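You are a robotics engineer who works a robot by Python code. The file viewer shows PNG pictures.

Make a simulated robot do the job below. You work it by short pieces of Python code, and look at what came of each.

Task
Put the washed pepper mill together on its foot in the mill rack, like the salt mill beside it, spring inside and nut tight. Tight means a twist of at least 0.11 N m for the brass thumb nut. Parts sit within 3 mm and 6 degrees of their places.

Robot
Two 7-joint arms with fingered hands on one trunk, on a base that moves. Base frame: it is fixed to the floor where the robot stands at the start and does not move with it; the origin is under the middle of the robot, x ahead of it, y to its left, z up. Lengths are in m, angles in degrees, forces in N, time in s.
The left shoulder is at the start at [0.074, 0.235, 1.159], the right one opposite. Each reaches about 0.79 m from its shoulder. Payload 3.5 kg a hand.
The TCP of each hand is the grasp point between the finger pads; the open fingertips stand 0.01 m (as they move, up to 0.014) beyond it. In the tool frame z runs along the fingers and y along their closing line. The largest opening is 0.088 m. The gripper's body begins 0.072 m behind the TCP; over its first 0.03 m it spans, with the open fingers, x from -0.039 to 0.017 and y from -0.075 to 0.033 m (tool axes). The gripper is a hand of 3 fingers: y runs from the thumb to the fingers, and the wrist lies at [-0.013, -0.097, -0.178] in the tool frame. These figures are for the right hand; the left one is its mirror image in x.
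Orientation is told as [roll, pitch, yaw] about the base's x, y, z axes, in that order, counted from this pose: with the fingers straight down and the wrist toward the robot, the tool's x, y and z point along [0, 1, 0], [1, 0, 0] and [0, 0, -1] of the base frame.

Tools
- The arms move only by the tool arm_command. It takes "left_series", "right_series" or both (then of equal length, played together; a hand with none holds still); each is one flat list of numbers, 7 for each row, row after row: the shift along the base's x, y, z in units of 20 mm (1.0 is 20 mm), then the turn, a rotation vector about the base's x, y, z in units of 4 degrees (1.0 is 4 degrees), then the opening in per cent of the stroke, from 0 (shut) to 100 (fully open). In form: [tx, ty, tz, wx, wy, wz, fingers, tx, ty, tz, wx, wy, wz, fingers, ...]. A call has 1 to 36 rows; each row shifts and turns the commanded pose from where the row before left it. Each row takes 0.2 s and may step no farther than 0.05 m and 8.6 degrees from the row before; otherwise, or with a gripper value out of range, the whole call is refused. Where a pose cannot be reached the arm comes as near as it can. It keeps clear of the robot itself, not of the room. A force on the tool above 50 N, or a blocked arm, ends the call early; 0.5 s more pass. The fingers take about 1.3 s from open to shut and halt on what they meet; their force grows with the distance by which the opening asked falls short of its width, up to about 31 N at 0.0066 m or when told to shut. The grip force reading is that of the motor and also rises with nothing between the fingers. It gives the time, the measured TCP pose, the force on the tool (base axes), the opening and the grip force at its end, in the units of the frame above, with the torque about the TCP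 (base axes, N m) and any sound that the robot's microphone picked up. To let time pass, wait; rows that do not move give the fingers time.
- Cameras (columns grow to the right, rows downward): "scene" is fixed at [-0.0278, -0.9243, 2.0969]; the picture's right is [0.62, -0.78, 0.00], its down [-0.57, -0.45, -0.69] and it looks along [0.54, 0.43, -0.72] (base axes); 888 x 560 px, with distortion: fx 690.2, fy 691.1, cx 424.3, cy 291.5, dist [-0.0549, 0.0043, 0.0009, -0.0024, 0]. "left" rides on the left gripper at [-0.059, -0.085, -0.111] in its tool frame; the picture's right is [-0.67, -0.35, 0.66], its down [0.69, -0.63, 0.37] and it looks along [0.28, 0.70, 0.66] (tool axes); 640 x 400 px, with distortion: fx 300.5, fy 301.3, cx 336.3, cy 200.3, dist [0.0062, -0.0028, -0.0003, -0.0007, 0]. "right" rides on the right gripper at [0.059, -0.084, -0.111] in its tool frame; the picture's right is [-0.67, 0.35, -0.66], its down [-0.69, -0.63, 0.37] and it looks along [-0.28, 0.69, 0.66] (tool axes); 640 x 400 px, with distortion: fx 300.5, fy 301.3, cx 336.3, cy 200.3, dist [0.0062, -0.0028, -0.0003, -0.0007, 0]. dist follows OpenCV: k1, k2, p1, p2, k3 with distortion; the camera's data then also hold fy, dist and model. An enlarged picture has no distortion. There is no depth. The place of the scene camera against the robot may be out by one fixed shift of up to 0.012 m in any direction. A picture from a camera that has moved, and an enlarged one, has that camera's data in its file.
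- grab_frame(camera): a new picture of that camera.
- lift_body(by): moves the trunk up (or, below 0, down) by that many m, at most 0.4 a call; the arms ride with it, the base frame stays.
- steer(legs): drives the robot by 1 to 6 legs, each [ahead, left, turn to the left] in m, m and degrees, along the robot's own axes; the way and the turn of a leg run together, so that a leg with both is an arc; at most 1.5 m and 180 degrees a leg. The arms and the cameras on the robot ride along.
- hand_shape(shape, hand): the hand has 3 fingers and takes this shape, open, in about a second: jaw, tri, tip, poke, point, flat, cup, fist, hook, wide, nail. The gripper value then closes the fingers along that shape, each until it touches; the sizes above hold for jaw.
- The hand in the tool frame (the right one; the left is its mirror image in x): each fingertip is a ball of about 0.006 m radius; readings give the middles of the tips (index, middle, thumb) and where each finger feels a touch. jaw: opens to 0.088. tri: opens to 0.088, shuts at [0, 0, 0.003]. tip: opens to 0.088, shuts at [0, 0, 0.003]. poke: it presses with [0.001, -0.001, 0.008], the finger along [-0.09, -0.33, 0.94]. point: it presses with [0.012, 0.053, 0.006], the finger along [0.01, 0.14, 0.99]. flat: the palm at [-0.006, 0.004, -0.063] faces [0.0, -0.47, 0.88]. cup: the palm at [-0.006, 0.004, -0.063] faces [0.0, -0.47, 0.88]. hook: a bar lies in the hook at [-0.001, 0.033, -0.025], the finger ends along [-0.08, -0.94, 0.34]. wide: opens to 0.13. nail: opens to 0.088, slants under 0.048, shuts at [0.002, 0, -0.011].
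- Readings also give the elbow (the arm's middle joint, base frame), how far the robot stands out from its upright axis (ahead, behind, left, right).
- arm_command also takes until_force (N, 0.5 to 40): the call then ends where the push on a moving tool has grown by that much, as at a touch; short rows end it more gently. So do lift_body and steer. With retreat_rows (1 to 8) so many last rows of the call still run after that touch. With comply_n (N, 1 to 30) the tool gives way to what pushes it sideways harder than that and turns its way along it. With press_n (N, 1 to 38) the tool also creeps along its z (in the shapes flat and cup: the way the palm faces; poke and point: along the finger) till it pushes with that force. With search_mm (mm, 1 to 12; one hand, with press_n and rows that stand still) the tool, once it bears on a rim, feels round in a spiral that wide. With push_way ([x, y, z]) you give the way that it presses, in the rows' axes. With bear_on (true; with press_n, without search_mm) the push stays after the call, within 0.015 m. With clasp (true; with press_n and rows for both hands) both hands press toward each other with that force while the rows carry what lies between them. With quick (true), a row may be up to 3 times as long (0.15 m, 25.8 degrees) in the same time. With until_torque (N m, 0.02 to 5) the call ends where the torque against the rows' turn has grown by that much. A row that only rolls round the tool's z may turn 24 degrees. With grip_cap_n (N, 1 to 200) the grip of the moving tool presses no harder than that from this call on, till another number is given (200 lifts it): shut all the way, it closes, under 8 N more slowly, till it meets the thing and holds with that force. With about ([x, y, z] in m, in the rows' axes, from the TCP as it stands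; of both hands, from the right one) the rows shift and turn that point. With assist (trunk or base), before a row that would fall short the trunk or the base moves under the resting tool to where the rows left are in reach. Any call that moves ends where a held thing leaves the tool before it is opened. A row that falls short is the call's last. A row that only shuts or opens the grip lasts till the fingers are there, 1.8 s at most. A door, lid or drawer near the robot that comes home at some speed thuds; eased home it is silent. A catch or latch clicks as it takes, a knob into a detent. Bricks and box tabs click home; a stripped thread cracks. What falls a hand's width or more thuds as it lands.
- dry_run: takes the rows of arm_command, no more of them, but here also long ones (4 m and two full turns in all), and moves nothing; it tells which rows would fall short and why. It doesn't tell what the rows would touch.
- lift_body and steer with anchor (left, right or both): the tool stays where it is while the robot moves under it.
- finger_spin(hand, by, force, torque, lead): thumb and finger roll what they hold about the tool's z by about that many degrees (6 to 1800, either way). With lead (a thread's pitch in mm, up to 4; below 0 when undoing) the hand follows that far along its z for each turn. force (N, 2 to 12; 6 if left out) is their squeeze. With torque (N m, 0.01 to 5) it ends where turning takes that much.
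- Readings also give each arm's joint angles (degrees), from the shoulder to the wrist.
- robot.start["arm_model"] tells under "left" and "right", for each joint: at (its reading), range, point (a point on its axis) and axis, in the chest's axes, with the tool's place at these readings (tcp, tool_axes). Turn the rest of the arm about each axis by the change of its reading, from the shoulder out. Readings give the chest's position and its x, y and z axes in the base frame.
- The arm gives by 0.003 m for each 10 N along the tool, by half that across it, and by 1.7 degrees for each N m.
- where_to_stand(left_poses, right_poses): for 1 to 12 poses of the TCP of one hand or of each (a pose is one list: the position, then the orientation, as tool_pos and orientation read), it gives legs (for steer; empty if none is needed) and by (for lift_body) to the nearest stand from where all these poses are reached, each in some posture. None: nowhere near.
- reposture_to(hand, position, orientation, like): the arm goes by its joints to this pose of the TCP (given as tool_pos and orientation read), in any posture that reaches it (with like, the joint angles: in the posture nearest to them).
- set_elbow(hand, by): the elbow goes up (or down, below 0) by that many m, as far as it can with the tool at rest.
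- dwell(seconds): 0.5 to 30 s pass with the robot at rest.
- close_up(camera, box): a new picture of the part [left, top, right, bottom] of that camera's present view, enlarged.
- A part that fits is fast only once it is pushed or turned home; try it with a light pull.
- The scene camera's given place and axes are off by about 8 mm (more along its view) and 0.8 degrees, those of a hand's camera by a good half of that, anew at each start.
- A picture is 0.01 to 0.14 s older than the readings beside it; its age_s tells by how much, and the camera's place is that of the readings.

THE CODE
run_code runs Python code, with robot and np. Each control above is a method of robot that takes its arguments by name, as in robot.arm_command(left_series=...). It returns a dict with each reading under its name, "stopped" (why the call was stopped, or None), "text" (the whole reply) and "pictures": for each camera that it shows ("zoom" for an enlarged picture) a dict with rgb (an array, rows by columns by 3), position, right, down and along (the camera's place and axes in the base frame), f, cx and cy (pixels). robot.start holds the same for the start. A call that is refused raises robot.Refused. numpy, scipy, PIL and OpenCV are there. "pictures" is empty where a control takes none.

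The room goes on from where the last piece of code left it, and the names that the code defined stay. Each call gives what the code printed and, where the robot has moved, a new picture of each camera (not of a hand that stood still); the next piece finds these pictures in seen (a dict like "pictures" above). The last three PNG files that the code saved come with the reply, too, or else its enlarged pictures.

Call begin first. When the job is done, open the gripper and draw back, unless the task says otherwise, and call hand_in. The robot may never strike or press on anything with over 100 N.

Request:
begin()

```text
The code runs in /workdir/runs/start0.
time_s: 0.0
left_tool_pos: [0.5152, 0.2218, 1.1412]
left_orientation: [0.1, 0.1, 0.1]
left_ft_force: [1.2, 0.6, -0.5]
left_wrist_torque: [-0.01, 0.04, 0.01]
left_finger_gap: 0.0874
left_grasp_force: 0.1
left_shape: jaw
left_fingertips: [[-0.0051, 0.0487, 0.0014], [0.0087, 0.0498, 0.0028], [-0.0001, -0.05, 0.0018]]
left_joint angles: [87.0, 72.9, -45.0, 111.8, 111.8, -111.8, 93.2]
left_elbow: [0.2714, 0.4578, 1.213]
right_tool_pos: [0.4152, -0.1503, 1.1724]
right_orientation: [0.0, 0.1, 0.1]
right_ft_force: [-0.1, 0.4, 0.0]
right_wrist_torque: [0.0, 0.01, -0.04]
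right_finger_gap: 0.0874
right_grasp_force: 0.1
right_shape: jaw
right_fingertips: [[0.0048, 0.0492, 0.0019], [-0.0091, 0.0498, 0.004], [0.0002, -0.0498, 0.0013]]
right_joint angles: [110.3, 73.9, -59.0, 127.2, -129.6, 115.5, -139.4]
right_elbow: [0.2622, -0.4379, 1.2866]
trunk travel left (down, up): [-0.225, 0.23]
robot x, y, heading: [0.0007, 0.0028, -0.2]
stands out: [0.579, 0.264, 0.529, 0.501]
chest position: [0.0156, 0.0004, 1.1477]
chest axes: [[0.9898, 0.0, -0.1428], [0.0, 1.0, -0.0002], [0.1428, 0.0002, 0.9898]]
at 0 s; pictures: scene, right, left
```

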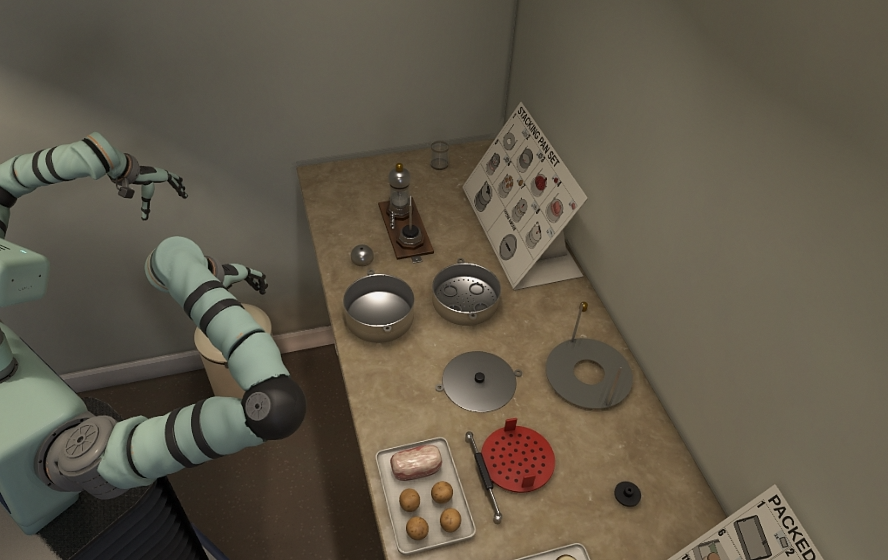

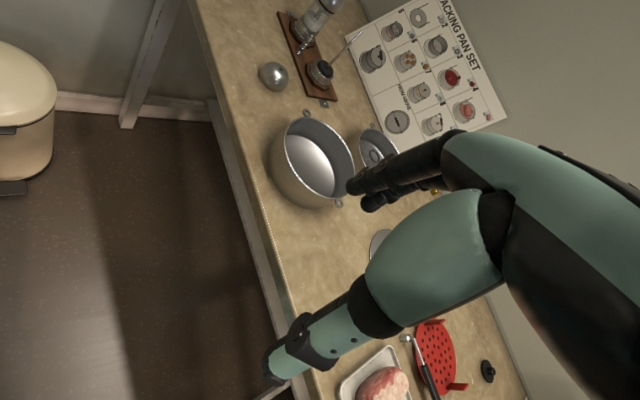

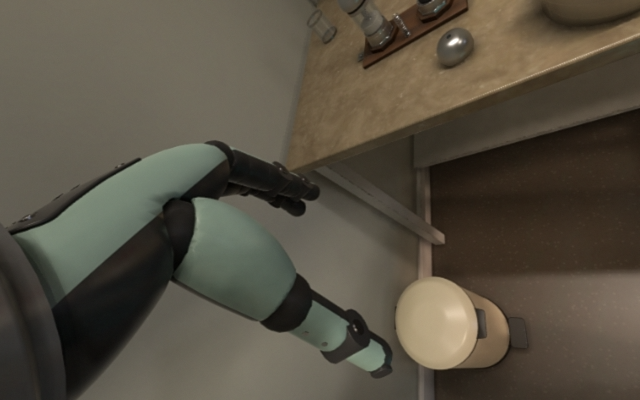

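```python
import numpy as np, cv2
from PIL import Image
print(robot.start.keys())
for k,v in robot.start['pictures'].items():
    print(k,{a:b for a,b in v.items() if a!='rgb'})
r=robot.close_up(camera='scene',box=[330,130,480,280])
print(r['text'])
r2=robot.close_up(camera='right',box=[240,0,400,120])
r3=robot.close_up(camera='left',box=[300,0,490,100])
print(robot.start['arm_model'])
```

```text
dict_keys(['stopped', 'text', 'time_s', 'left_tool_pos', 'left_orientation', 'left_ft_force', 'left_wrist_torque', 'left_finger_gap', 'left_grasp_force', 'left_shape', 'left_fingertips', 'left_joint angles', 'left_elbow', 'right_tool_pos', 'right_orientation', 'right_ft_force', 'right_wrist_torque', 'right_finger_gap', 'right_grasp_force', 'right_shape', 'right_fingertips', 'right_joint angles', 'right_elbow', 'trunk travel left (down, up)', 'robot x, y, heading', 'stands out', 'chest position', 'chest axes', 'pictures', 'arm_model'])
scene {'position': array([-0.0278, -0.9243,  2.0969]), 'right': array([ 0.624 , -0.7814,  0.    ]), 'down': array([-0.5659, -0.4519, -0.6896]), 'along': array([ 0.5389,  0.4303, -0.7242]), 'f': 690.2, 'cx': 424.3, 'cy': 291.5, 'fy': 691.1, 'dist': array([-0.0549,  0.0043,  0.0009, -0.0024,  0.    ]), 'model': 'radial', 'age_s': 0.115}
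right {'position': array([ 0.3311, -0.0906,  1.2832]), 'right': array([ 0.3495, -0.6706,  0.6544]), 'down': array([-0.6288, -0.6857, -0.3667]), 'along': array([ 0.6946, -0.2833, -0.6612]), 'f': 300.5, 'cx': 336.3, 'cy': 200.3, 'fy': 301.3, 'dist': array([ 0.0062, -0.0028, -0.0003, -0.0007,  0.    ]), 'model': 'radial', 'age_s': 0.1}
left {'position': array([0.4307, 0.1628, 1.2526]), 'right': array([-0.349 , -0.6703, -0.6549]), 'down': array([-0.6308,  0.6849, -0.3647]), 'along': array([ 0.693 ,  0.2859, -0.6619]), 'f': 300.5, 'cx': 336.3, 'cy': 200.3, 'fy': 301.3, 'dist': array([ 0.0062, -0.0028, -0.0003, -0.0007,  0.    ]), 'model': 'radial', 'age_s': 0.119}
3.73 times; it has an f, cx and cy of its own
{'left': {'at': [87.04, 72.95, -45.03, 111.79, 111.8, -111.83, 93.17], 'range': [[-66.0, 170.0], [-23.0, 147.0], [-147.0, 147.0], [2.0, 144.0], [-164.0, 164.0], [-164.0, 164.0], [-172.0, 172.0]], 'point': [[0.0363, 0.1728, 0.0009], [0.0562, 0.2346, 0.019], [0.1069, 0.3067, 0.0387], [0.243, 0.4582, 0.1001], [0.2982, 0.397, 0.1492], [0.3695, 0.2347, 0.229], [0.4086, 0.2347, 0.1903]], 'axis': [[0.0009, -0.9553, -0.2957], [0.0487, -0.2953, 0.9542], [-0.5613, -0.7983, -0.2185], [0.5495, -0.162, -0.8197], [-0.3663, 0.835, -0.4106], [-0.9637, 0.0469, -0.263], [-0.711, -0.0005, 0.7032]], 'slides': [False, False, False, False, False, False, False], 'tcp': [0.491, 0.2221, 0.067], 'tool_axes': [[-0.0009, 1.0, -0.0002], [0.9895, 0.0009, 0.1446], [0.1446, -0.0001, -0.9895]]}, 'right': {'at': [110.31, 73.93, -59.04, 127.19, -129.65, 115.5, -139.43], 'range': [[-66.0, 170.0], [-23.0, 147.0], [-147.0, 147.0], [2.0, 144.0], [-164.0, 164.0], [-164.0, 164.0], [-172.0, 172.0]], 'point': [[0.0363, -0.1733, 0.0008], [0.0549, -0.2327, 0.0265], [0.1013, -0.2998, 0.0653], [0.2236, -0.4372, 0.1723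], [0.2515, -0.3531, 0.2091], [0.2674, -0.1628, 0.2455], [0.3065, -0.1627, 0.2068]], 'axis': [[-0.0009, -0.9554, 0.2953], [0.3499, -0.2769, -0.8949], [0.513, -0.7427, 0.4304], [-0.7033, -0.0762, 0.7068], [0.0819, 0.9789, 0.187], [-0.0413, 0.658, -0.7519], [0.7106, 0.0008, -0.7036]], 'slides': [False, False, False, False, False, False, False], 'tcp': [0.3889, -0.1499, 0.0835], 'tool_axes': [[-0.0008, 1.0, 0.0004], [0.9896, 0.0007, 0.1441], [0.1441, 0.0005, -0.9896]]}}
at 0 s; pictures: 002_zoom.png, 003_zoom.png, 004_zoom.png
```

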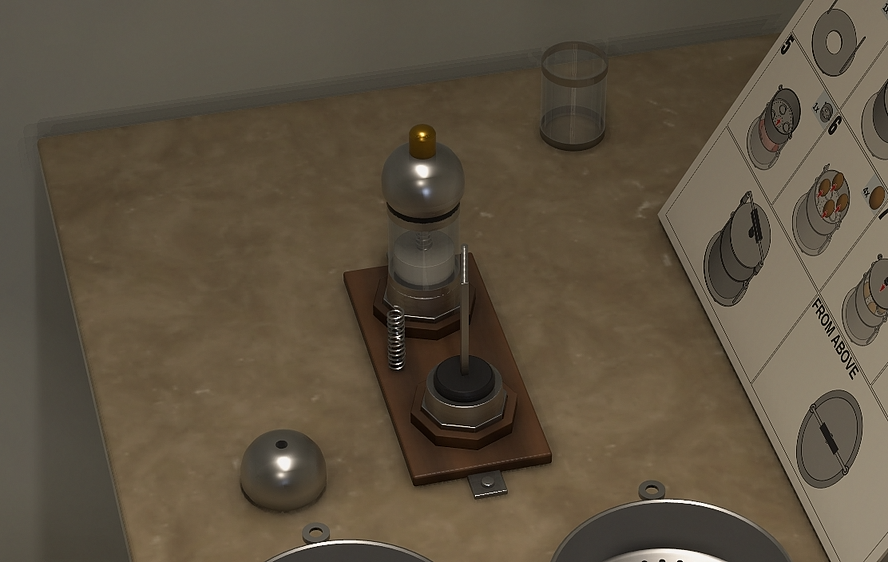

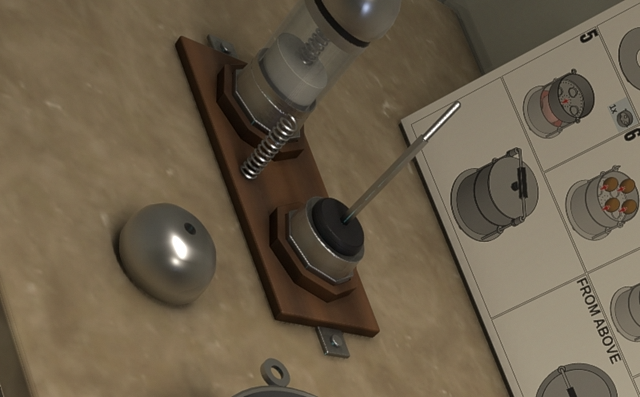

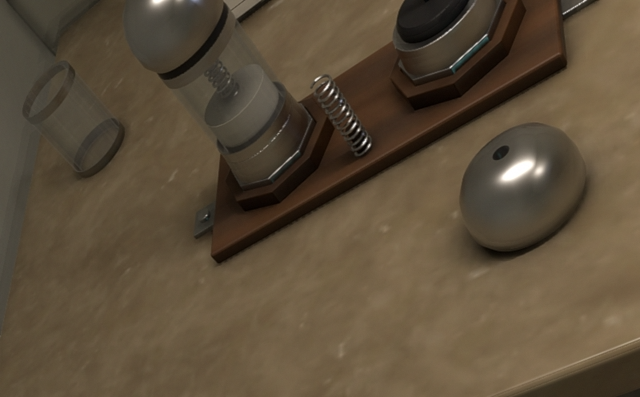

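```python
r=robot.close_up(camera='scene',box=[510,270,660,420])
r=robot.close_up(camera='scene',box=[360,380,700,560])
r=robot.close_up(camera='scene',box=[440,90,620,300])
```

```text
at 0 s; pictures: 005_zoom.png, 006_zoom.png, 007_zoom.png
```

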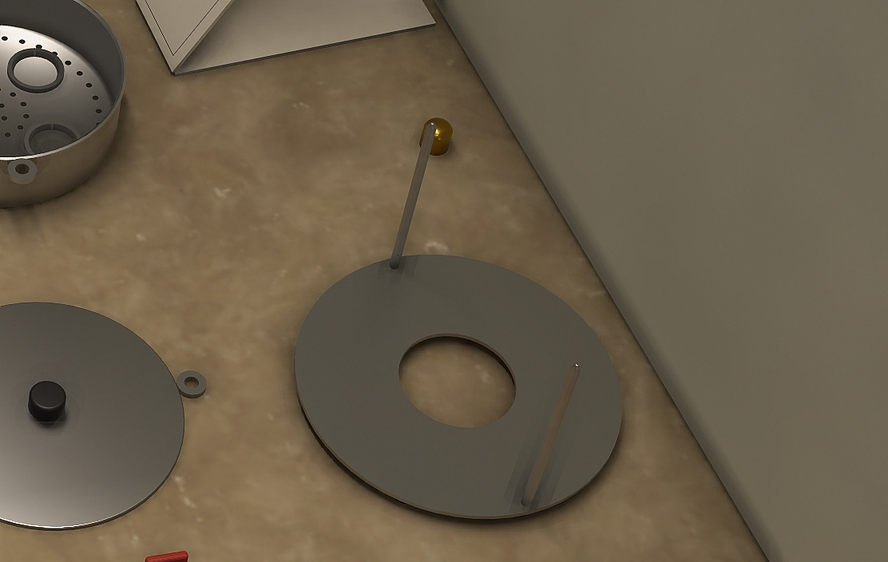

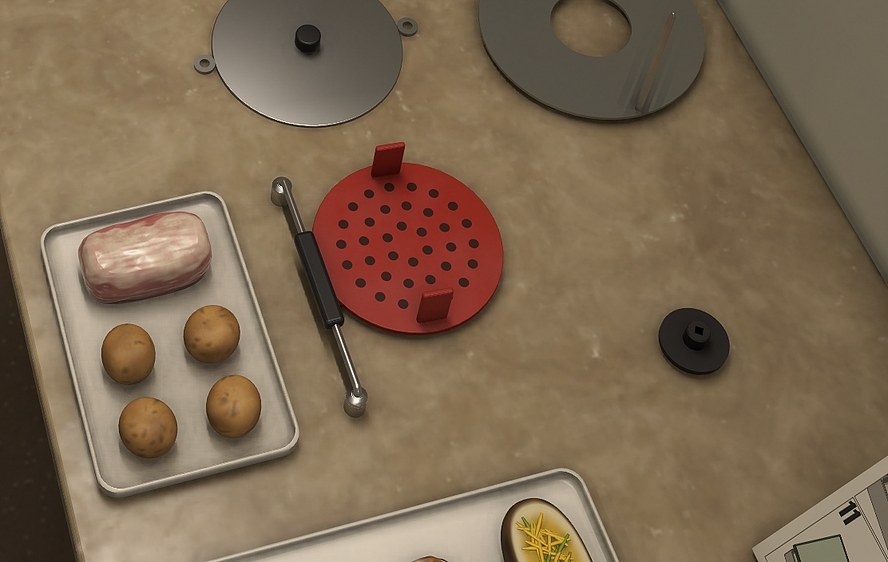

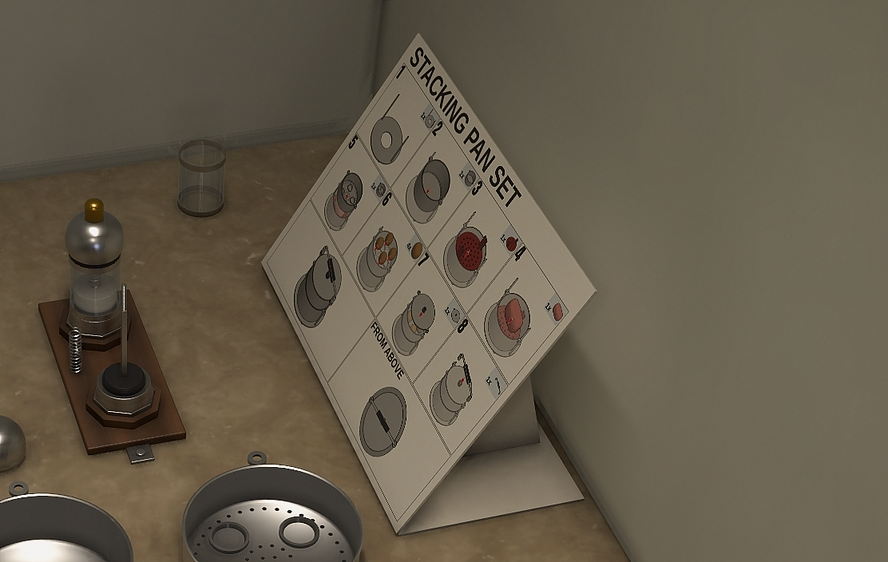

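```python
from scipy.spatial.transform import Rotation as Rot
def ray(c,u,v):
    f=c['f'];fy=c.get('fy',f) or f
    if c.get('dist') is not None and np.any(np.array(c['dist'])!=0):
        K=np.array([[f,0,c['cx']],[0,fy,c['cy']],[0,0,1]])
        x,y=cv2.undistortPoints(np.array([[[u,v]]],float),K,np.array(c['dist'],float))[0,0]
    else: x,y=(u-c['cx'])/f,(v-c['cy'])/fy
    d=np.array(c['right'])*x+np.array(c['down'])*y+np.array(c['along'])
    return np.array(c['position'],float),d/np.linalg.norm(d)
def onz(c,u,v,z):
    o,d=ray(c,u,v); return o+d*(z-o[2])/d[2]
def tri(obs):
    A=np.zeros((3,3));b=np.zeros(3);rs=[]
    for c,u,v in obs:
        o,d=ray(c,u,v);M=np.eye(3)-np.outer(d,d);A+=M;b+=M@o;rs.append((o,M))
    p=np.linalg.solve(A,b)
    return p,[round(float(np.linalg.norm(M@(p-o))),4) for o,M in rs]
def proj(c,P):
    P=np.atleast_2d(P)-c['position']
    q=np.stack([P@c['right'],P@c['down'],P@c['along']],1)
    f=c['f'];fy=c.get('fy',f) or f
    K=np.array([[f,0,c['cx']],[0,fy,c['cy']],[0,0,1]])
    d=np.array(c['dist'],float) if c.get('dist') is not None else np.zeros(5)
    return cv2.projectPoints(q,np.zeros(3),np.zeros(3),K,d)[0][:,0]
np.set_printoptions(precision=4,suppress=True)
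def zoom(cam,box):
    return robot.close_up(camera=cam,box=[int(round(b)) for b in box])['pictures']['zoom']
zs=zoom('scene',[330,130,480,280]);zr=zoom('right',[240,0,400,120]);zl=zoom('left',[300,0,490,100])
print({a:b for a,b in zs.items() if a!='rgb'})
print('dome hole',tri([(zs,281,444),(zr,190,228),(zl,501,153)]))
print('spring top',tri([(zs,395,310),(zr,290,123),(zl,321,82)]))
print('spring bot',tri([(zs,397,367),(zr,249,173),(zl,362,149)]))
print('shaft top',tri([(zs,464,245),(zr,459,103)]))
print('shaft bot',tri([(zs,465,373),(zr,346,220)]))
print('rack corner',tri([(zs,344,272),(zr,179,38),(zl,212,256)]))
print('rack corner',tri([(zs,414,478),(zr,279,318),(zl,565,60)]))
print('glass top',tri([(zs,574,62),(zl,49,90)]))
print('glass bot',tri([(zs,573,133),(zl,100,148)]))
z=zoom('scene',[370,150,440,250])
z=zoom('right',[285,0,375,70])
z=zoom('left',[325,0,415,70])
```

```text
{'position': array([-0.0278, -0.9243,  2.0969]), 'right': array([ 0.624 , -0.7814,  0.    ]), 'down': array([-0.5659, -0.4519, -0.6896]), 'along': array([ 0.5389,  0.4303, -0.7242]), 'f': 2577.4, 'cx': 515.8, 'cy': 604.9, 'age_s': 0.115}
dome hole (array([ 0.8737, -0.0034,  0.9083]), [0.0027, 0.0042, 0.0031])
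spring top (array([1.0088, 0.0096, 0.9315]), [0.0021, 0.0041, 0.0034])
spring bot (array([1.0094, 0.0103, 0.8808]), [0.0019, 0.0054, 0.0038])
shaft top (array([ 0.9951, -0.064 ,  1.0362]), [0.0002, 0.0002])
shaft bot (array([ 0.9932, -0.0642,  0.9271]), [0.0008, 0.0008])
rack corner (array([1.0656, 0.111 , 0.878 ]), [0.0019, 0.003, 0.003])
rack corner (array([ 0.9291, -0.0736,  0.8759]), [0.0036, 0.0057, 0.004])
glass top (array([1.3251, 0.0979, 0.9317]), [0.0001, 0.0001])
glass bot (array([1.3253, 0.0981, 0.8669]), [0.0024, 0.0024])
at 0 s; pictures: 011_zoom.png, 012_zoom.png, 013_zoom.png
```

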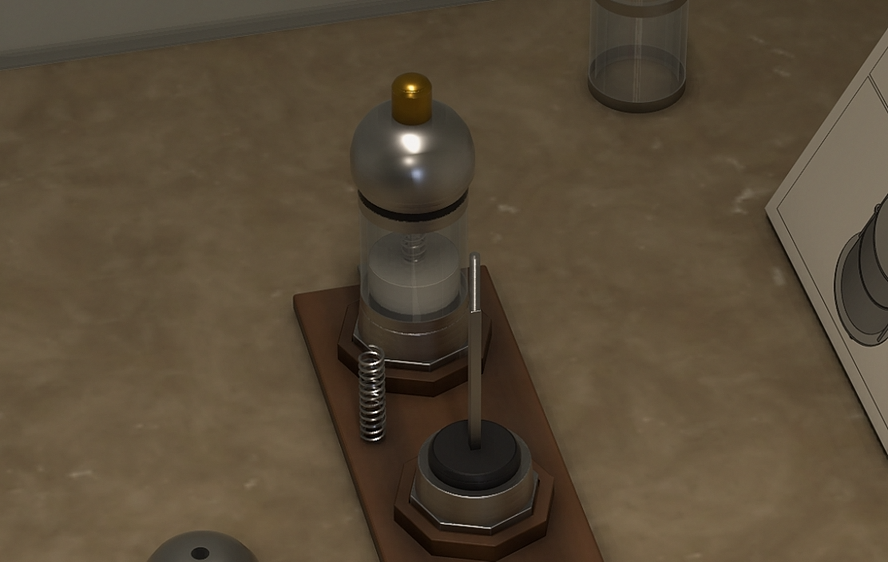

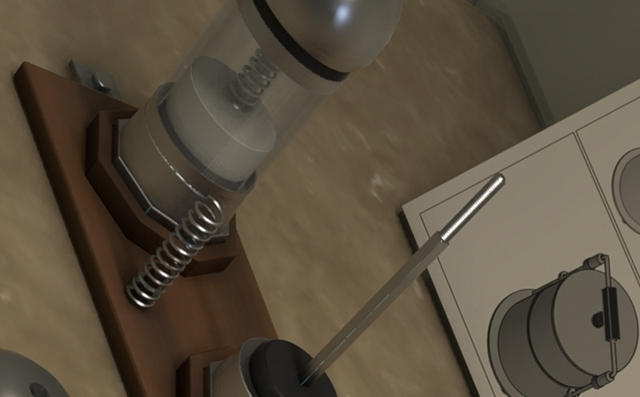

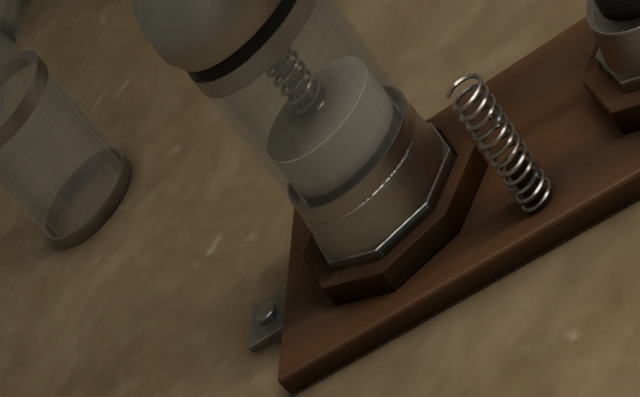

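```python
S0=robot.start['pictures']['scene']
ZC=0.865
for n,(u,v,z) in dict(edge_far=(297,162,ZC),edge_mid=(338,350,ZC),edge_near=(386,558,ZC),back1=(500,135,ZC),back2=(722,505,ZC),back3=(590,283,ZC),nut=(584,309,ZC),plate=(627,494,ZC+.004),
  sign_l=(463,186,ZC),sign_r=(514,289,ZC),sign_tl=(521,102,1.08),sign_tr=(588,199,1.08),sign_back=(583,277,ZC),pot1=(379,298,ZC+.06),pot2=(467,287,ZC+.05),ring=(589,372,ZC),rod1=(574,341,ZC),rod2=(607,403,ZC),lid=(480,380,ZC),red=(519,459,ZC),tray=(425,495,ZC),salt=(399,165,1.05),sign2=(776,486,1.08),sign2b=(668,559,1.08)).items():
    print(n,onz(S0,u,v,z))
z=zoom('scene',[600,470,660,520])
z=zoom('scene',[555,285,615,345])
z=zoom('scene',[410,130,470,180])
```

```text
edge_far [1.0703 0.4428 0.865 ]
edge_mid [ 0.6223 -0.1534  0.865 ]
edge_near [ 0.3255 -0.554   0.865 ]
back1 [1.5715 0.0462 0.865 ]
back2 [ 0.8043 -0.9965  0.865 ]
back3 [ 1.1711 -0.4985  0.865 ]
nut [ 1.0843 -0.5303  0.865 ]
plate [ 0.7088 -0.8392  0.869 ]
sign_l [ 1.2875 -0.0174  0.865 ]
sign_r [ 1.0343 -0.3607  0.865 ]
sign_tl [ 1.4642 -0.0772  1.08  ]
sign_tr [ 1.2028 -0.4336  1.08  ]
sign_back [ 1.1787 -0.4741  0.865 ]
pot1 [ 0.7623 -0.1587  0.925 ]
pot2 [ 0.9267 -0.2923  0.915 ]
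ring [ 0.9249 -0.6336  0.865 ]
rod1 [ 0.9819 -0.5619  0.865 ]
rod2 [ 0.876  -0.7053  0.865 ]
lid [ 0.7557 -0.4556  0.865 ]
red [ 0.6451 -0.6309  0.865 ]
tray [ 0.4665 -0.5317  0.865 ]
salt [1.0579 0.0248 1.05  ]
sign2 [ 0.746  -1.0421  1.08  ]
sign2b [ 0.5247 -0.9533  1.08  ]
at 0 s; pictures: 014_zoom.png, 015_zoom.png, 016_zoom.png
```

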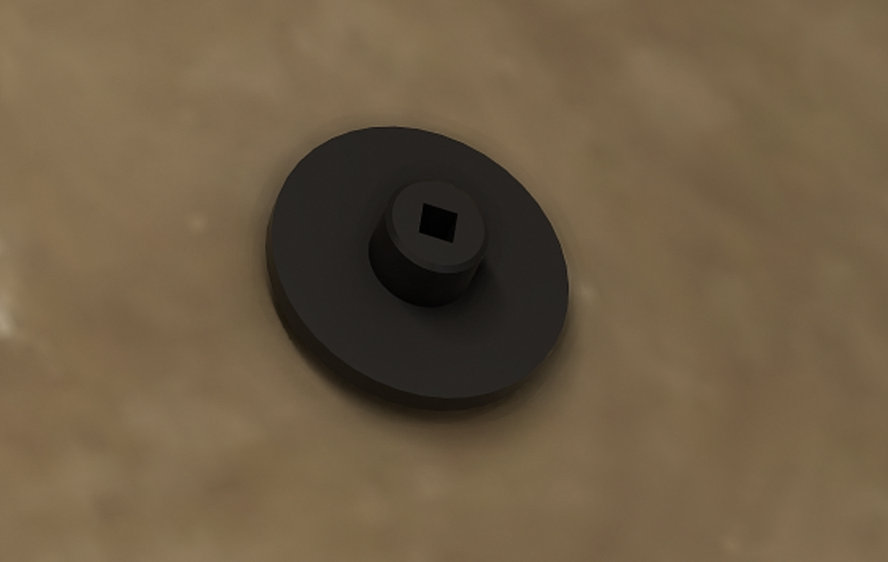

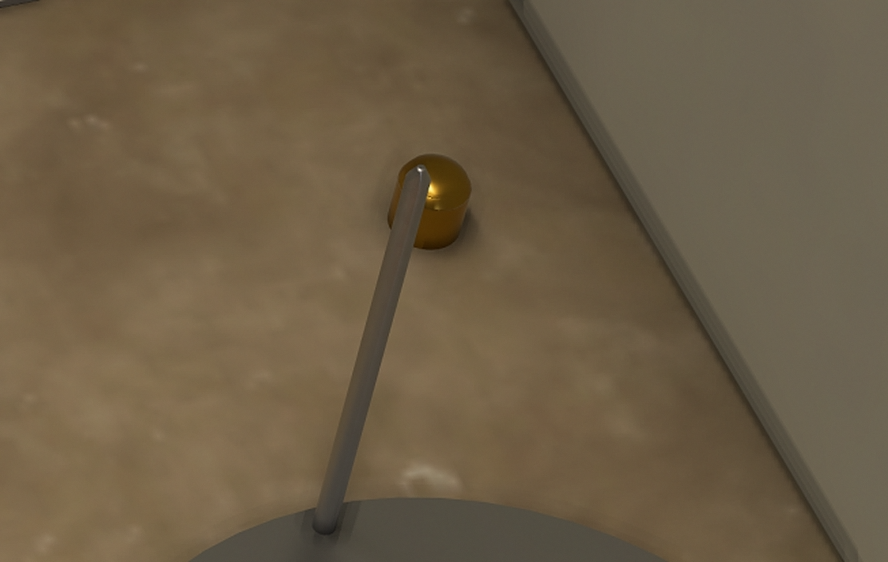

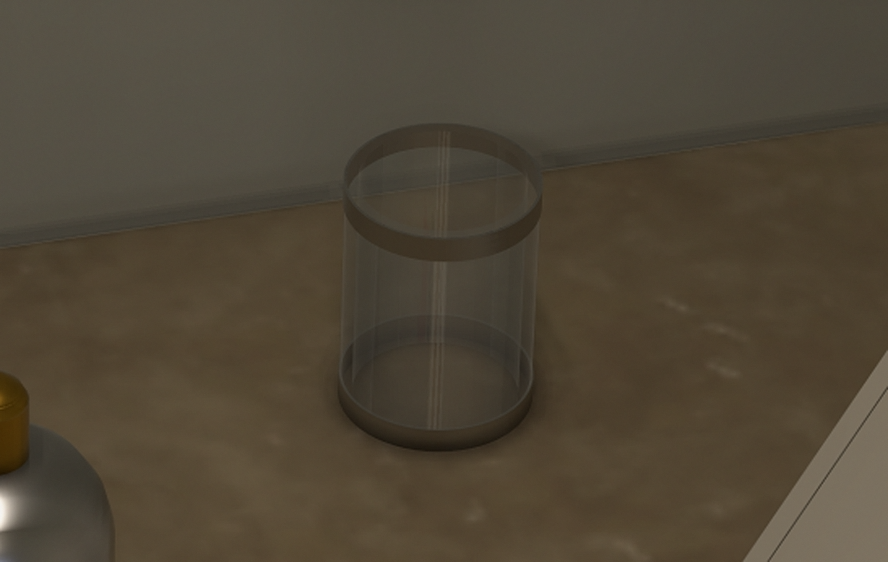

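```python
L0=robot.start['pictures']['left'];R0=robot.start['pictures']['right']
th=np.radians(-36.8)
A=np.array([np.cos(th),np.sin(th),0]);Lf=np.array([-np.sin(th),np.cos(th),0]);Z=np.array([0,0,1.])
def cf(p): p=np.array(p,float);return np.array([p@A,p@Lf,p[2]])
def bf(a,l,z): return A*a+Lf*l+Z*z
p,e=tri([(S0,233,331),(L0,437,323)]);print('bin top',p,e,cf(p))
print('pedal',cf(onz(L0,517,333,0.03)),cf(onz(R0,12,189,0.03)))
print('leg foot',cf(onz(L0,441,239,0.0)),cf(onz(R0,127,126,0.0)))
print('wall',cf(onz(L0,433,390,0.0)),cf(onz(L0,431,200,0.0)))
z=zoom('scene',[0,250,400,560])
for nm,P in dict(nut=[1.084,-.53,.88],plate=[.709,-.839,.88],glass=[1.325,.098,.91],shaft=[.994,-.064,1.08]).items():
    print(nm,cf(P))
    print(robot.where_to_stand(right_poses=[P+[0,0,-36.8]])['text'])
    print(robot.where_to_stand(left_poses=[P+[0,0,-36.8]])['text'])
```

```text
bin top [0.6929 0.4336 0.4289] [0.0067, 0.0067] [0.2951 0.7623 0.4289]
pedal [0.3019 0.6609 0.03  ] [0.3175 0.6596 0.03  ]
leg foot [0.6599 0.9313 0.    ] [0.6648 0.9317 0.    ]
wall [0.0738 0.9697 0.    ] [0.8578 0.9784 0.    ]
nut [1.1855 0.225  0.88  ]
legs: [[0.525, -0.075, 0.0]]
by: 0.0
legs: [[0.45, -0.225, 0.0], [0.0, 0.0, -60.0]]
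by: 0.0
plate [ 1.0703 -0.2471  0.88  ]
legs: [[0.225, -0.225, 0.0]]
by: -0.1
legs: [[0.075, -0.6, 0.0], [0.0, 0.0, -30.0]]
by: -0.1
glass [1.0023 0.8722 0.91  ]
legs: [[0.525, 0.0, 0.0], [0.0, 0.0, 60.0]]
by: -0.1
legs: [[0.6, 0.0, 0.0], [0.0, 0.0, -30.0]]
by: 0.0
shaft [0.8343 0.5442 1.08  ]
legs: [[0.45, 0.0, 0.0]]
by: 0.0
legs: [[0.45, 0.0, 0.0]]
by: 0.0
at 0 s; pictures: scene, 017_zoom.png
```

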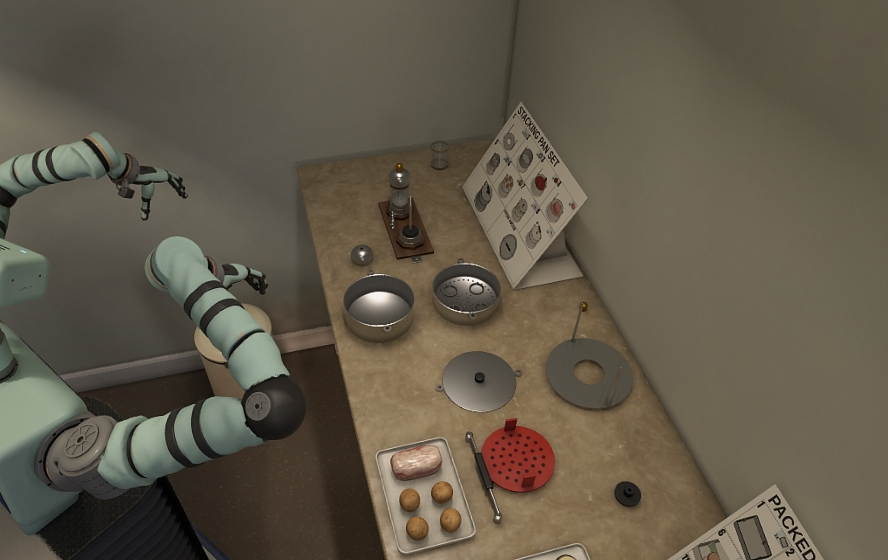

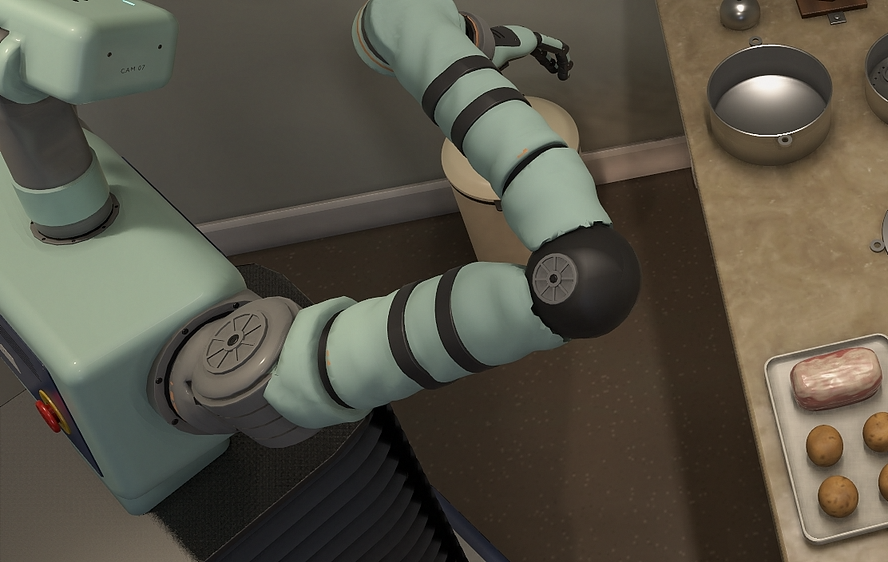

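```python
def brief(r,h=None):
    for k in r:
        if k in('pictures','text','arm_model'):continue
        if h and (k.startswith('left_') or k.startswith('right_')) and not k.startswith(h):continue
        print(k,':',r[k])
r=robot.steer(legs=[[0,0,-36.6],[0.12,0.25,0]])
print(r['text'])
ST=r
```

```text
time_s: 4.1
left_tool_pos: [0.7939, -0.0011, 1.1393]
left_orientation: [-0.1, 0.2, -36.6]
left_ft_force: [0.5, 0.0, -0.4]
left_wrist_torque: [-0.04, 0.01, 0.01]
left_finger_gap: 0.0874
left_grasp_force: 0.1
left_shape: jaw
left_fingertips: [[-0.0051, 0.0487, 0.0014], [0.0087, 0.0498, 0.0028], [-0.0001, -0.05, 0.0018]]
left_joint angles: [87.0, 72.9, -45.1, 111.7, 111.8, -111.8, 93.1]
left_elbow: [0.7362, 0.3299, 1.2126]
right_tool_pos: [0.4905, -0.2409, 1.1728]
right_orientation: [-0.1, 0.2, -36.6]
right_ft_force: [0.4, 0.1, -0.9]
right_wrist_torque: [-0.02, 0.05, 0.03]
right_finger_gap: 0.0875
right_grasp_force: 0.0
right_shape: jaw
right_fingertips: [[0.0048, 0.0492, 0.0019], [-0.0091, 0.0498, 0.004], [0.0002, -0.0498, 0.0013]]
right_joint angles: [110.3, 73.9, -59.1, 127.1, -129.6, 115.5, -139.5]
right_elbow: [0.1919, -0.3843, 1.2873]
trunk travel left (down, up): [-0.225, 0.23]
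robot x, y, heading: [0.2447, 0.1282, -36.5]
stands out: [0.58, 0.265, 0.53, 0.499]
chest position: [0.2588, 0.1175, 1.1485]
chest axes: [[0.7941, -0.5906, -0.1434], [0.5966, 0.8026, -0.0015], [0.116, -0.0843, 0.9897]]
at 4 s; pictures: scene, right, left
```

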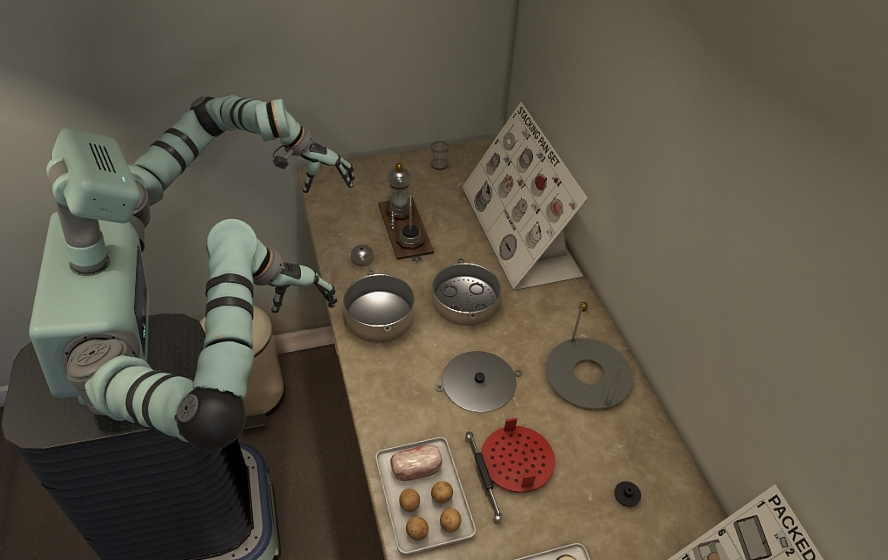

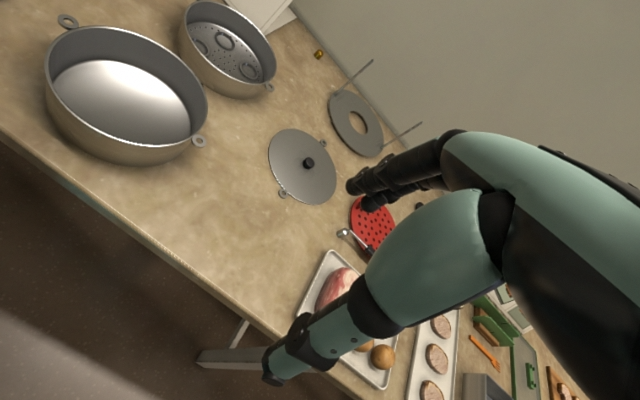

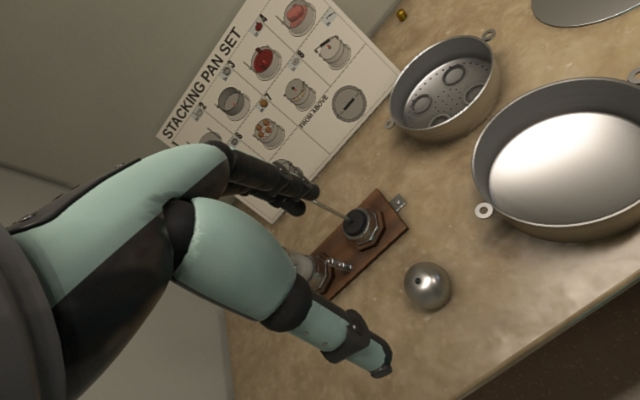

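```python
R00=np.array([[0,1,0],[1,0,0],[0,0,-1.]]).T
def Rof(o): return Rot.from_euler('xyz',o,degrees=True).as_matrix()@R00
def oof(R): return Rot.from_matrix(R@R00.T).as_euler('xyz',degrees=True)
def upd(r):
    global ST
    ST={**ST,**{k:v for k,v in r.items() if k not in('pictures',)}}
    return r
def pose(h): return np.array(ST[h+'_tool_pos'],float),Rof(ST[h+'_orientation'])
GR={'left':100,'right':100}
def mkrows(h,p=None,R=None,g=None,step=0.03,rstep=7,n=None,dp=None):
    p0,Rr=pose(h)
    if dp is not None: p=p0+np.array(dp,float)
    d=np.zeros(3) if p is None else np.array(p,float)-p0
    w=np.zeros(3) if R is None else np.degrees(Rot.from_matrix(R@Rr.T).as_rotvec())
    if n is None: n=max(1,int(np.ceil(np.linalg.norm(d)/step)),int(np.ceil(np.linalg.norm(w)/rstep)))
    if g is None: g=GR[h]
    return [list(d/n/0.02)+list(w/n/4)+[g] for i in range(n)]
def flat(rows): return [float(x) for r in rows for x in r]
def show(r,h):
    p,R=pose(h)
    extra=[l for l in r['text'].split('\n') if not l.startswith(('left_','right_','time_s','trunk travel','robot x','stands out','chest','at '))]
    print(h,'t',r.get('time_s'),'cf',cf(p),'o',ST[h+'_orientation'],'F',ST[h+'_ft_force'],'T',ST[h+'_wrist_torque'],'gap',ST[h+'_finger_gap'],'gf',ST[h+'_grasp_force'],'| stopped:',r['stopped'],extra,{k:v for k,v in r.items() if k.startswith(h) and ('touch' in k or 'mean' in k)})
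def cmd(h,rows,quiet=False,**kw):
    r=None
    for i in range(0,len(rows),36):
        r=upd(robot.arm_command(**{h+'_series':flat(rows[i:i+36])},**kw))
        GR[h]=rows[min(i+35,len(rows)-1)][6]
        if r['stopped']:break
    if not quiet: show(r,h)
    return r
def mv(h,p=None,R=None,g=None,step=0.03,rstep=7,n=None,dp=None,quiet=False,**kw):
    return cmd(h,mkrows(h,p,R,g,step,rstep,n,dp),quiet=quiet,**kw)
def dry(h,p=None,R=None,dp=None):
    print(robot.dry_run(**{h+'_series':flat(mkrows(h,p,R,dp=dp,step=.045,rstep=8))})['text'])
def save(img,name): Image.fromarray(np.ascontiguousarray(img)).save(name)
im=seen['scene']['rgb'].copy()
c=cf([*ST['robot x, y, heading'][:2],0]);print(c)
for z,ha,hl,col in[(0.25,.264,.264,(255,0,0)),(0.9,.2,.2,(0,255,0))]:
    P=np.array([bf(c[0]+i*ha,c[1]+j*hl,z) for i,j in[(1,1),(1,-1),(-1,-1),(-1,1)]])
    cv2.polylines(im,[proj(S0,P).astype(np.int32)],True,col,1)
save(cv2.resize(im[200:560,0:450],None,fx=2,fy=2),'o.png')
```

```text
[0.1191 0.2492 0.    ]
at 4 s; pictures: o.png
```

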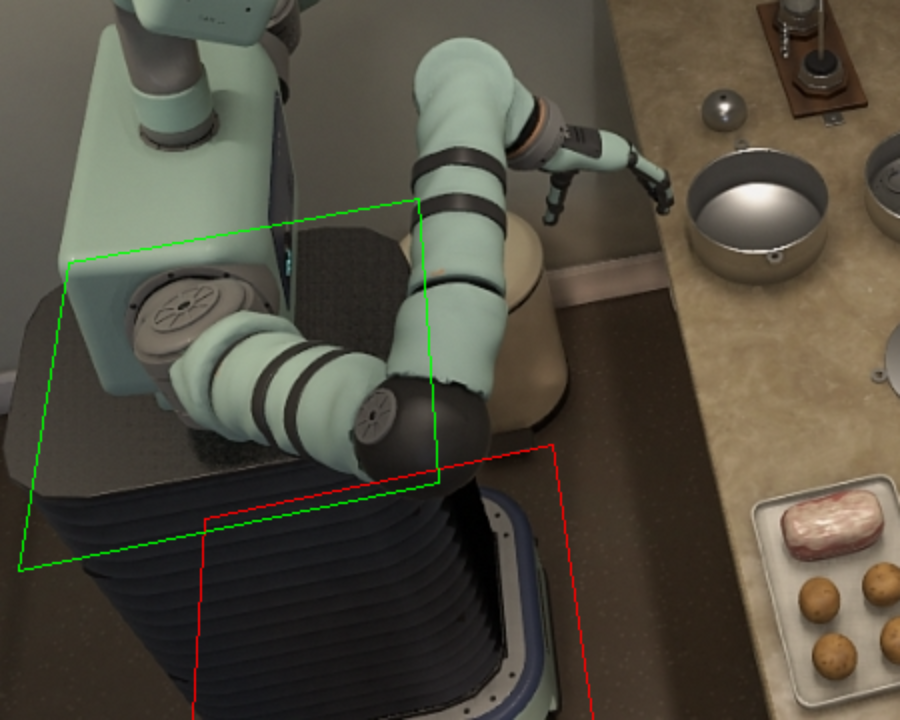

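```python
r=upd(robot.steer(legs=[[0.16,0.04,0]]))
print(r['text'])
print(cf([*ST['robot x, y, heading'][:2],0]))
```

```text
time_s: 6.2
left_tool_pos: [0.9455, -0.0655, 1.1401]
left_orientation: [0.0, 0.2, -36.5]
left_ft_force: [0.5, 0.4, -0.3]
left_wrist_torque: [0.01, -0.01, 0.02]
left_finger_gap: 0.0874
left_grasp_force: 0.1
left_shape: jaw
left_fingertips: [[-0.0051, 0.0487, 0.0014], [0.0087, 0.0498, 0.0028], [-0.0001, -0.05, 0.0018]]
left_joint angles: [87.1, 73.0, -45.1, 111.8, 111.9, -111.9, 93.2]
left_elbow: [0.8868, 0.2714, 1.2116]
right_tool_pos: [0.6448, -0.307, 1.1722]
right_orientation: [0.1, 0.2, -36.4]
right_ft_force: [-0.4, -0.1, -0.6]
right_wrist_torque: [0.0, -0.05, -0.03]
right_finger_gap: 0.0875
right_grasp_force: 0.0
right_shape: jaw
right_fingertips: [[0.0048, 0.0492, 0.0019], [-0.0091, 0.0498, 0.004], [0.0002, -0.0498, 0.0013]]
right_joint angles: [110.4, 73.9, -59.0, 127.2, -129.6, 115.6, -139.4]
right_elbow: [0.3467, -0.4444, 1.2872]
trunk travel left (down, up): [-0.225, 0.23]
robot x, y, heading: [0.3967, 0.0631, -36.6]
stands out: [0.579, 0.245, 0.529, 0.501]
chest position: [0.4124, 0.0526, 1.1482]
chest axes: [[0.7952, -0.5891, -0.1436], [0.5952, 0.8036, -0.0004], [0.1156, -0.0851, 0.9896]]
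[0.2799 0.2882 0.    ]
at 6 s; pictures: scene, right, left
```

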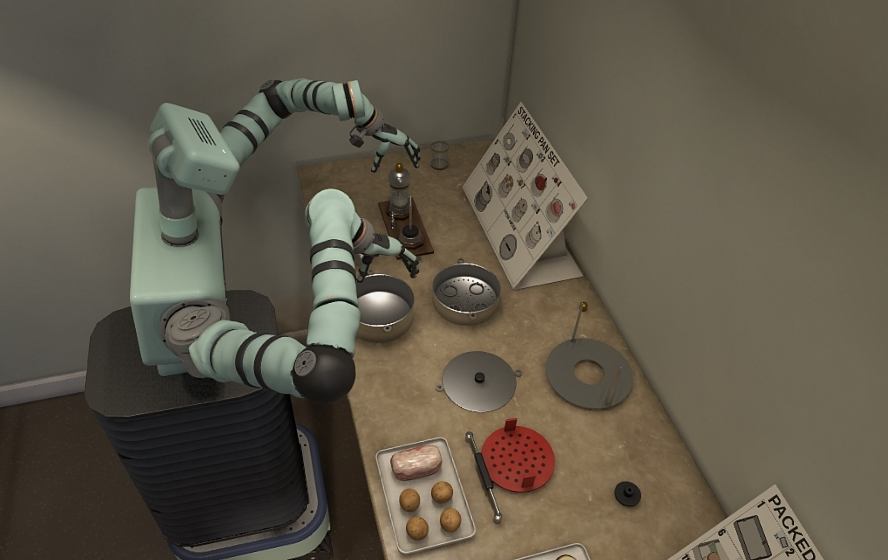

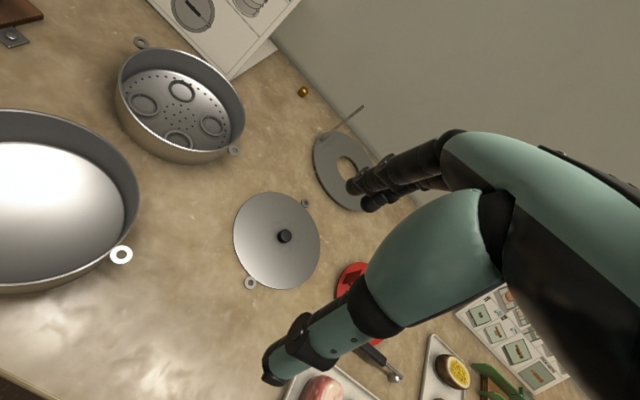

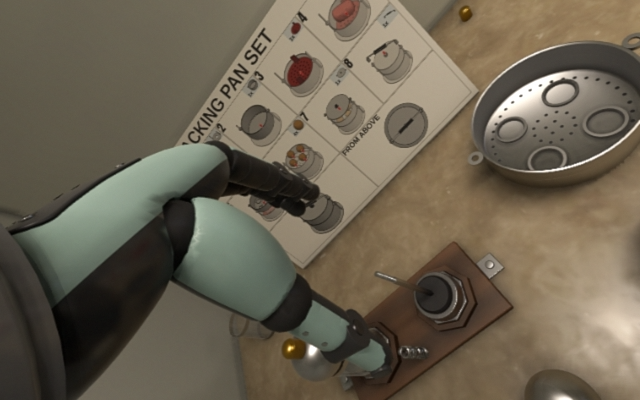

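```python
YAW=-36.8
RD=Rof([0,0,YAW])
VIEWS=[]
mv('left',bf(0.68,0.65,1.14),RD)
r=mv('left',bf(0.68,0.65,0.97),RD)
print(ST['left_joint angles'],ST['stands out'],cf(ST['left_elbow']))
def zoomat(cam,P,half=40,c=None):
    if c is None: c=robot.grab_frame(camera=cam)['pictures'][cam]
    u,v=proj(c,np.array(P,float))[0]
    H,W=c['rgb'].shape[:2]
    hw=half*W/H
    u=np.clip(u,hw,W-hw);v=np.clip(v,half,H-half)
    return zoom(cam,[u-hw,v-half,u+hw,v+half])
z1=zoomat('left',bf(0.845,0.655,0.97),60)
z2=zoomat('left',bf(0.835,0.545,0.97),80)
```

```text
left t 8.5 cf [0.6773 0.6494 1.1431] o [-0.1, -0.1, -36.5] F [0.2, 0.2, -0.1] T [0.0, -0.03, 0.0] gap 0.0874 gf 0.1 | stopped: None ["left joints allow a turn about the tool's z of: [60.0, -60.0]"] {}
left t 10.9 cf [0.6812 0.6502 0.9694] o [-0.2, 0.1, -37.0] F [-0.4, 0.8, 0.3] T [0.0, 0.0, -0.02] gap 0.0874 gf 0.1 | stopped: None ["left joints allow a turn about the tool's z of: [10.0, -60.0]"] {}
[49.7, 115.1, -54.1, 136.7, 76.4, -48.1, 73.2] [0.48, 0.246, 0.596, 0.5] [0.3584 0.8047 1.2606]
at 11 s; pictures: scene, left, 034_zoom.png, 036_zoom.png
```

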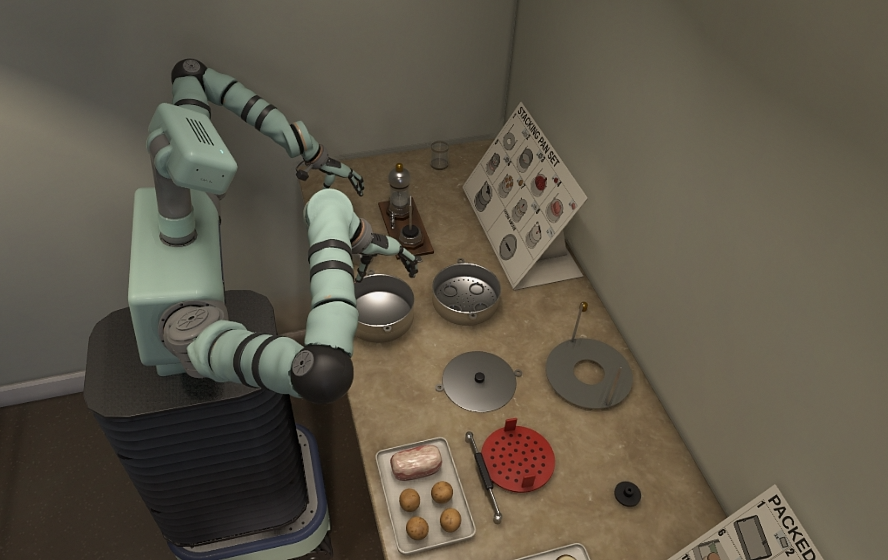

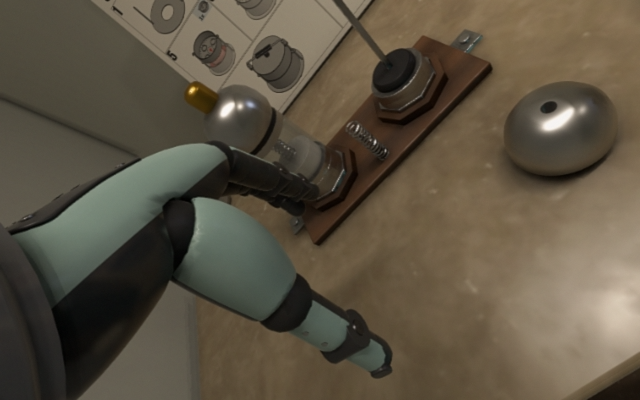

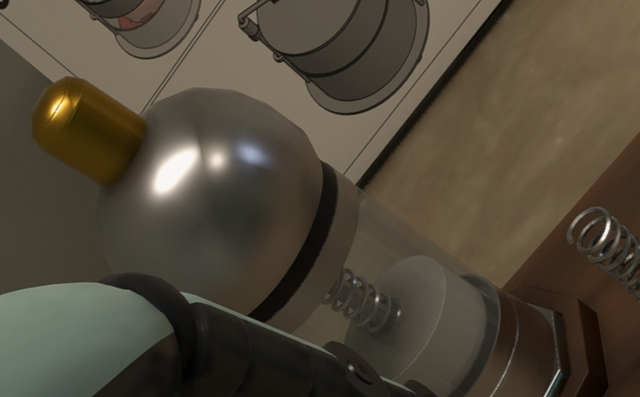

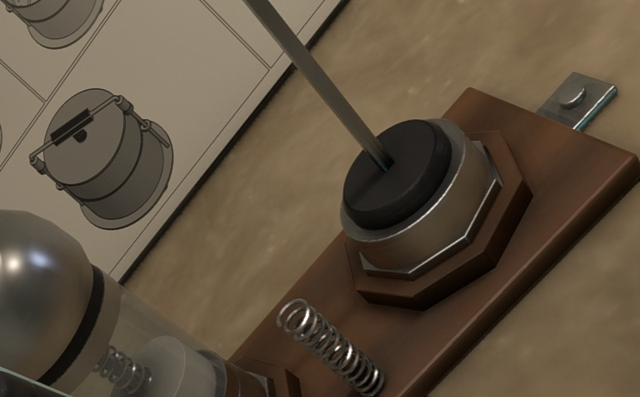

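```python
VIEWS+=[('salt1',z1),('foot1',z2),('full1',r['pictures']['left'])]
def rect(c,P,w=0.1,h=0.16,res=0.0002,mode='side',grid=0.01,ex=None):
    P=np.array(P,float)
    if mode=='side':
        d=P-c['position'];d[2]=0;d/=np.linalg.norm(d)
        if ex is None: ex=np.array([d[1],-d[0],0])
        ey=Z
    else: ex=-Lf;ey=A
    nx,ny=int(w/res),int(h/res)
    xs=(np.arange(nx)-nx/2)*res;ys=(ny/2-np.arange(ny))*res
    X,Y=np.meshgrid(xs,ys)
    pts=P+X[...,None]*ex+Y[...,None]*ey
    q=pts.reshape(-1,3)-c['position']
    x=(q@c['right'])/(q@c['along']);y=(q@c['down'])/(q@c['along'])
    if c.get('dist') is not None:
        k1,k2,p1,p2,k3=c['dist'];r2=x*x+y*y;k=1+k1*r2+k2*r2*r2
        x,y=x*k+2*p1*x*y+p2*(r2+2*x*x),y*k+p1*(r2+2*y*y)+2*p2*x*y
    u=(x*c['f']+c['cx']).reshape(ny,nx).astype(np.float32);v=(y*(c.get('fy') or c['f'])+c['cy']).reshape(ny,nx).astype(np.float32)
    im=cv2.remap(c['rgb'],u,v,cv2.INTER_CUBIC)
    im=(255*(im/255.)**0.7).astype(np.uint8)
    if grid:
        if mode=='side': x0,y0=0,P[2]
        else: x0,y0=-cf(P)[1],cf(P)[0]
        for gx in np.arange(np.ceil((x0-w/2)/grid),np.floor((x0+w/2)/grid)+1):
            px=int(round((gx*grid-x0)/res+nx/2))
            for yy in range(0,ny,12): cv2.line(im,(px,yy),(px,yy+1),(0,255,255),1)
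            cv2.putText(im,'%d'%round(gx*grid*1000*(1 if mode=='side' else -1)),(px+2,12),0,0.38,(255,255,0),1)
        for gy in np.arange(np.ceil((y0-h/2)/grid),np.floor((y0+h/2)/grid)+1):
            py=int(round(ny/2-(gy*grid-y0)/res))
            for xx in range(0,nx,12): cv2.line(im,(xx,py),(xx+1,py),(0,255,255),1)
            cv2.putText(im,'%d'%round(gy*grid*1000),(2,py-2),0,0.38,(255,255,0),1)
    return im
for yaw in(0,-25):
  for P in[(0.72,0.68,0.95),(0.74,0.76,0.95)]:
    print(yaw,P);dry('left',bf(*P),Rof([0,-35,YAW+yaw]))
```

```text
Traceback (most recent call last):
  File "code10", line 1, in <module>
    VIEWS+=[('salt1',z1),('foot1',z2),('full1',r['pictures']['left'])]
                                               ~~~~~~~~~~~~~^^^^^^^^
KeyError: 'left'
at 11 s; pictures: none, as the robot has not moved
```

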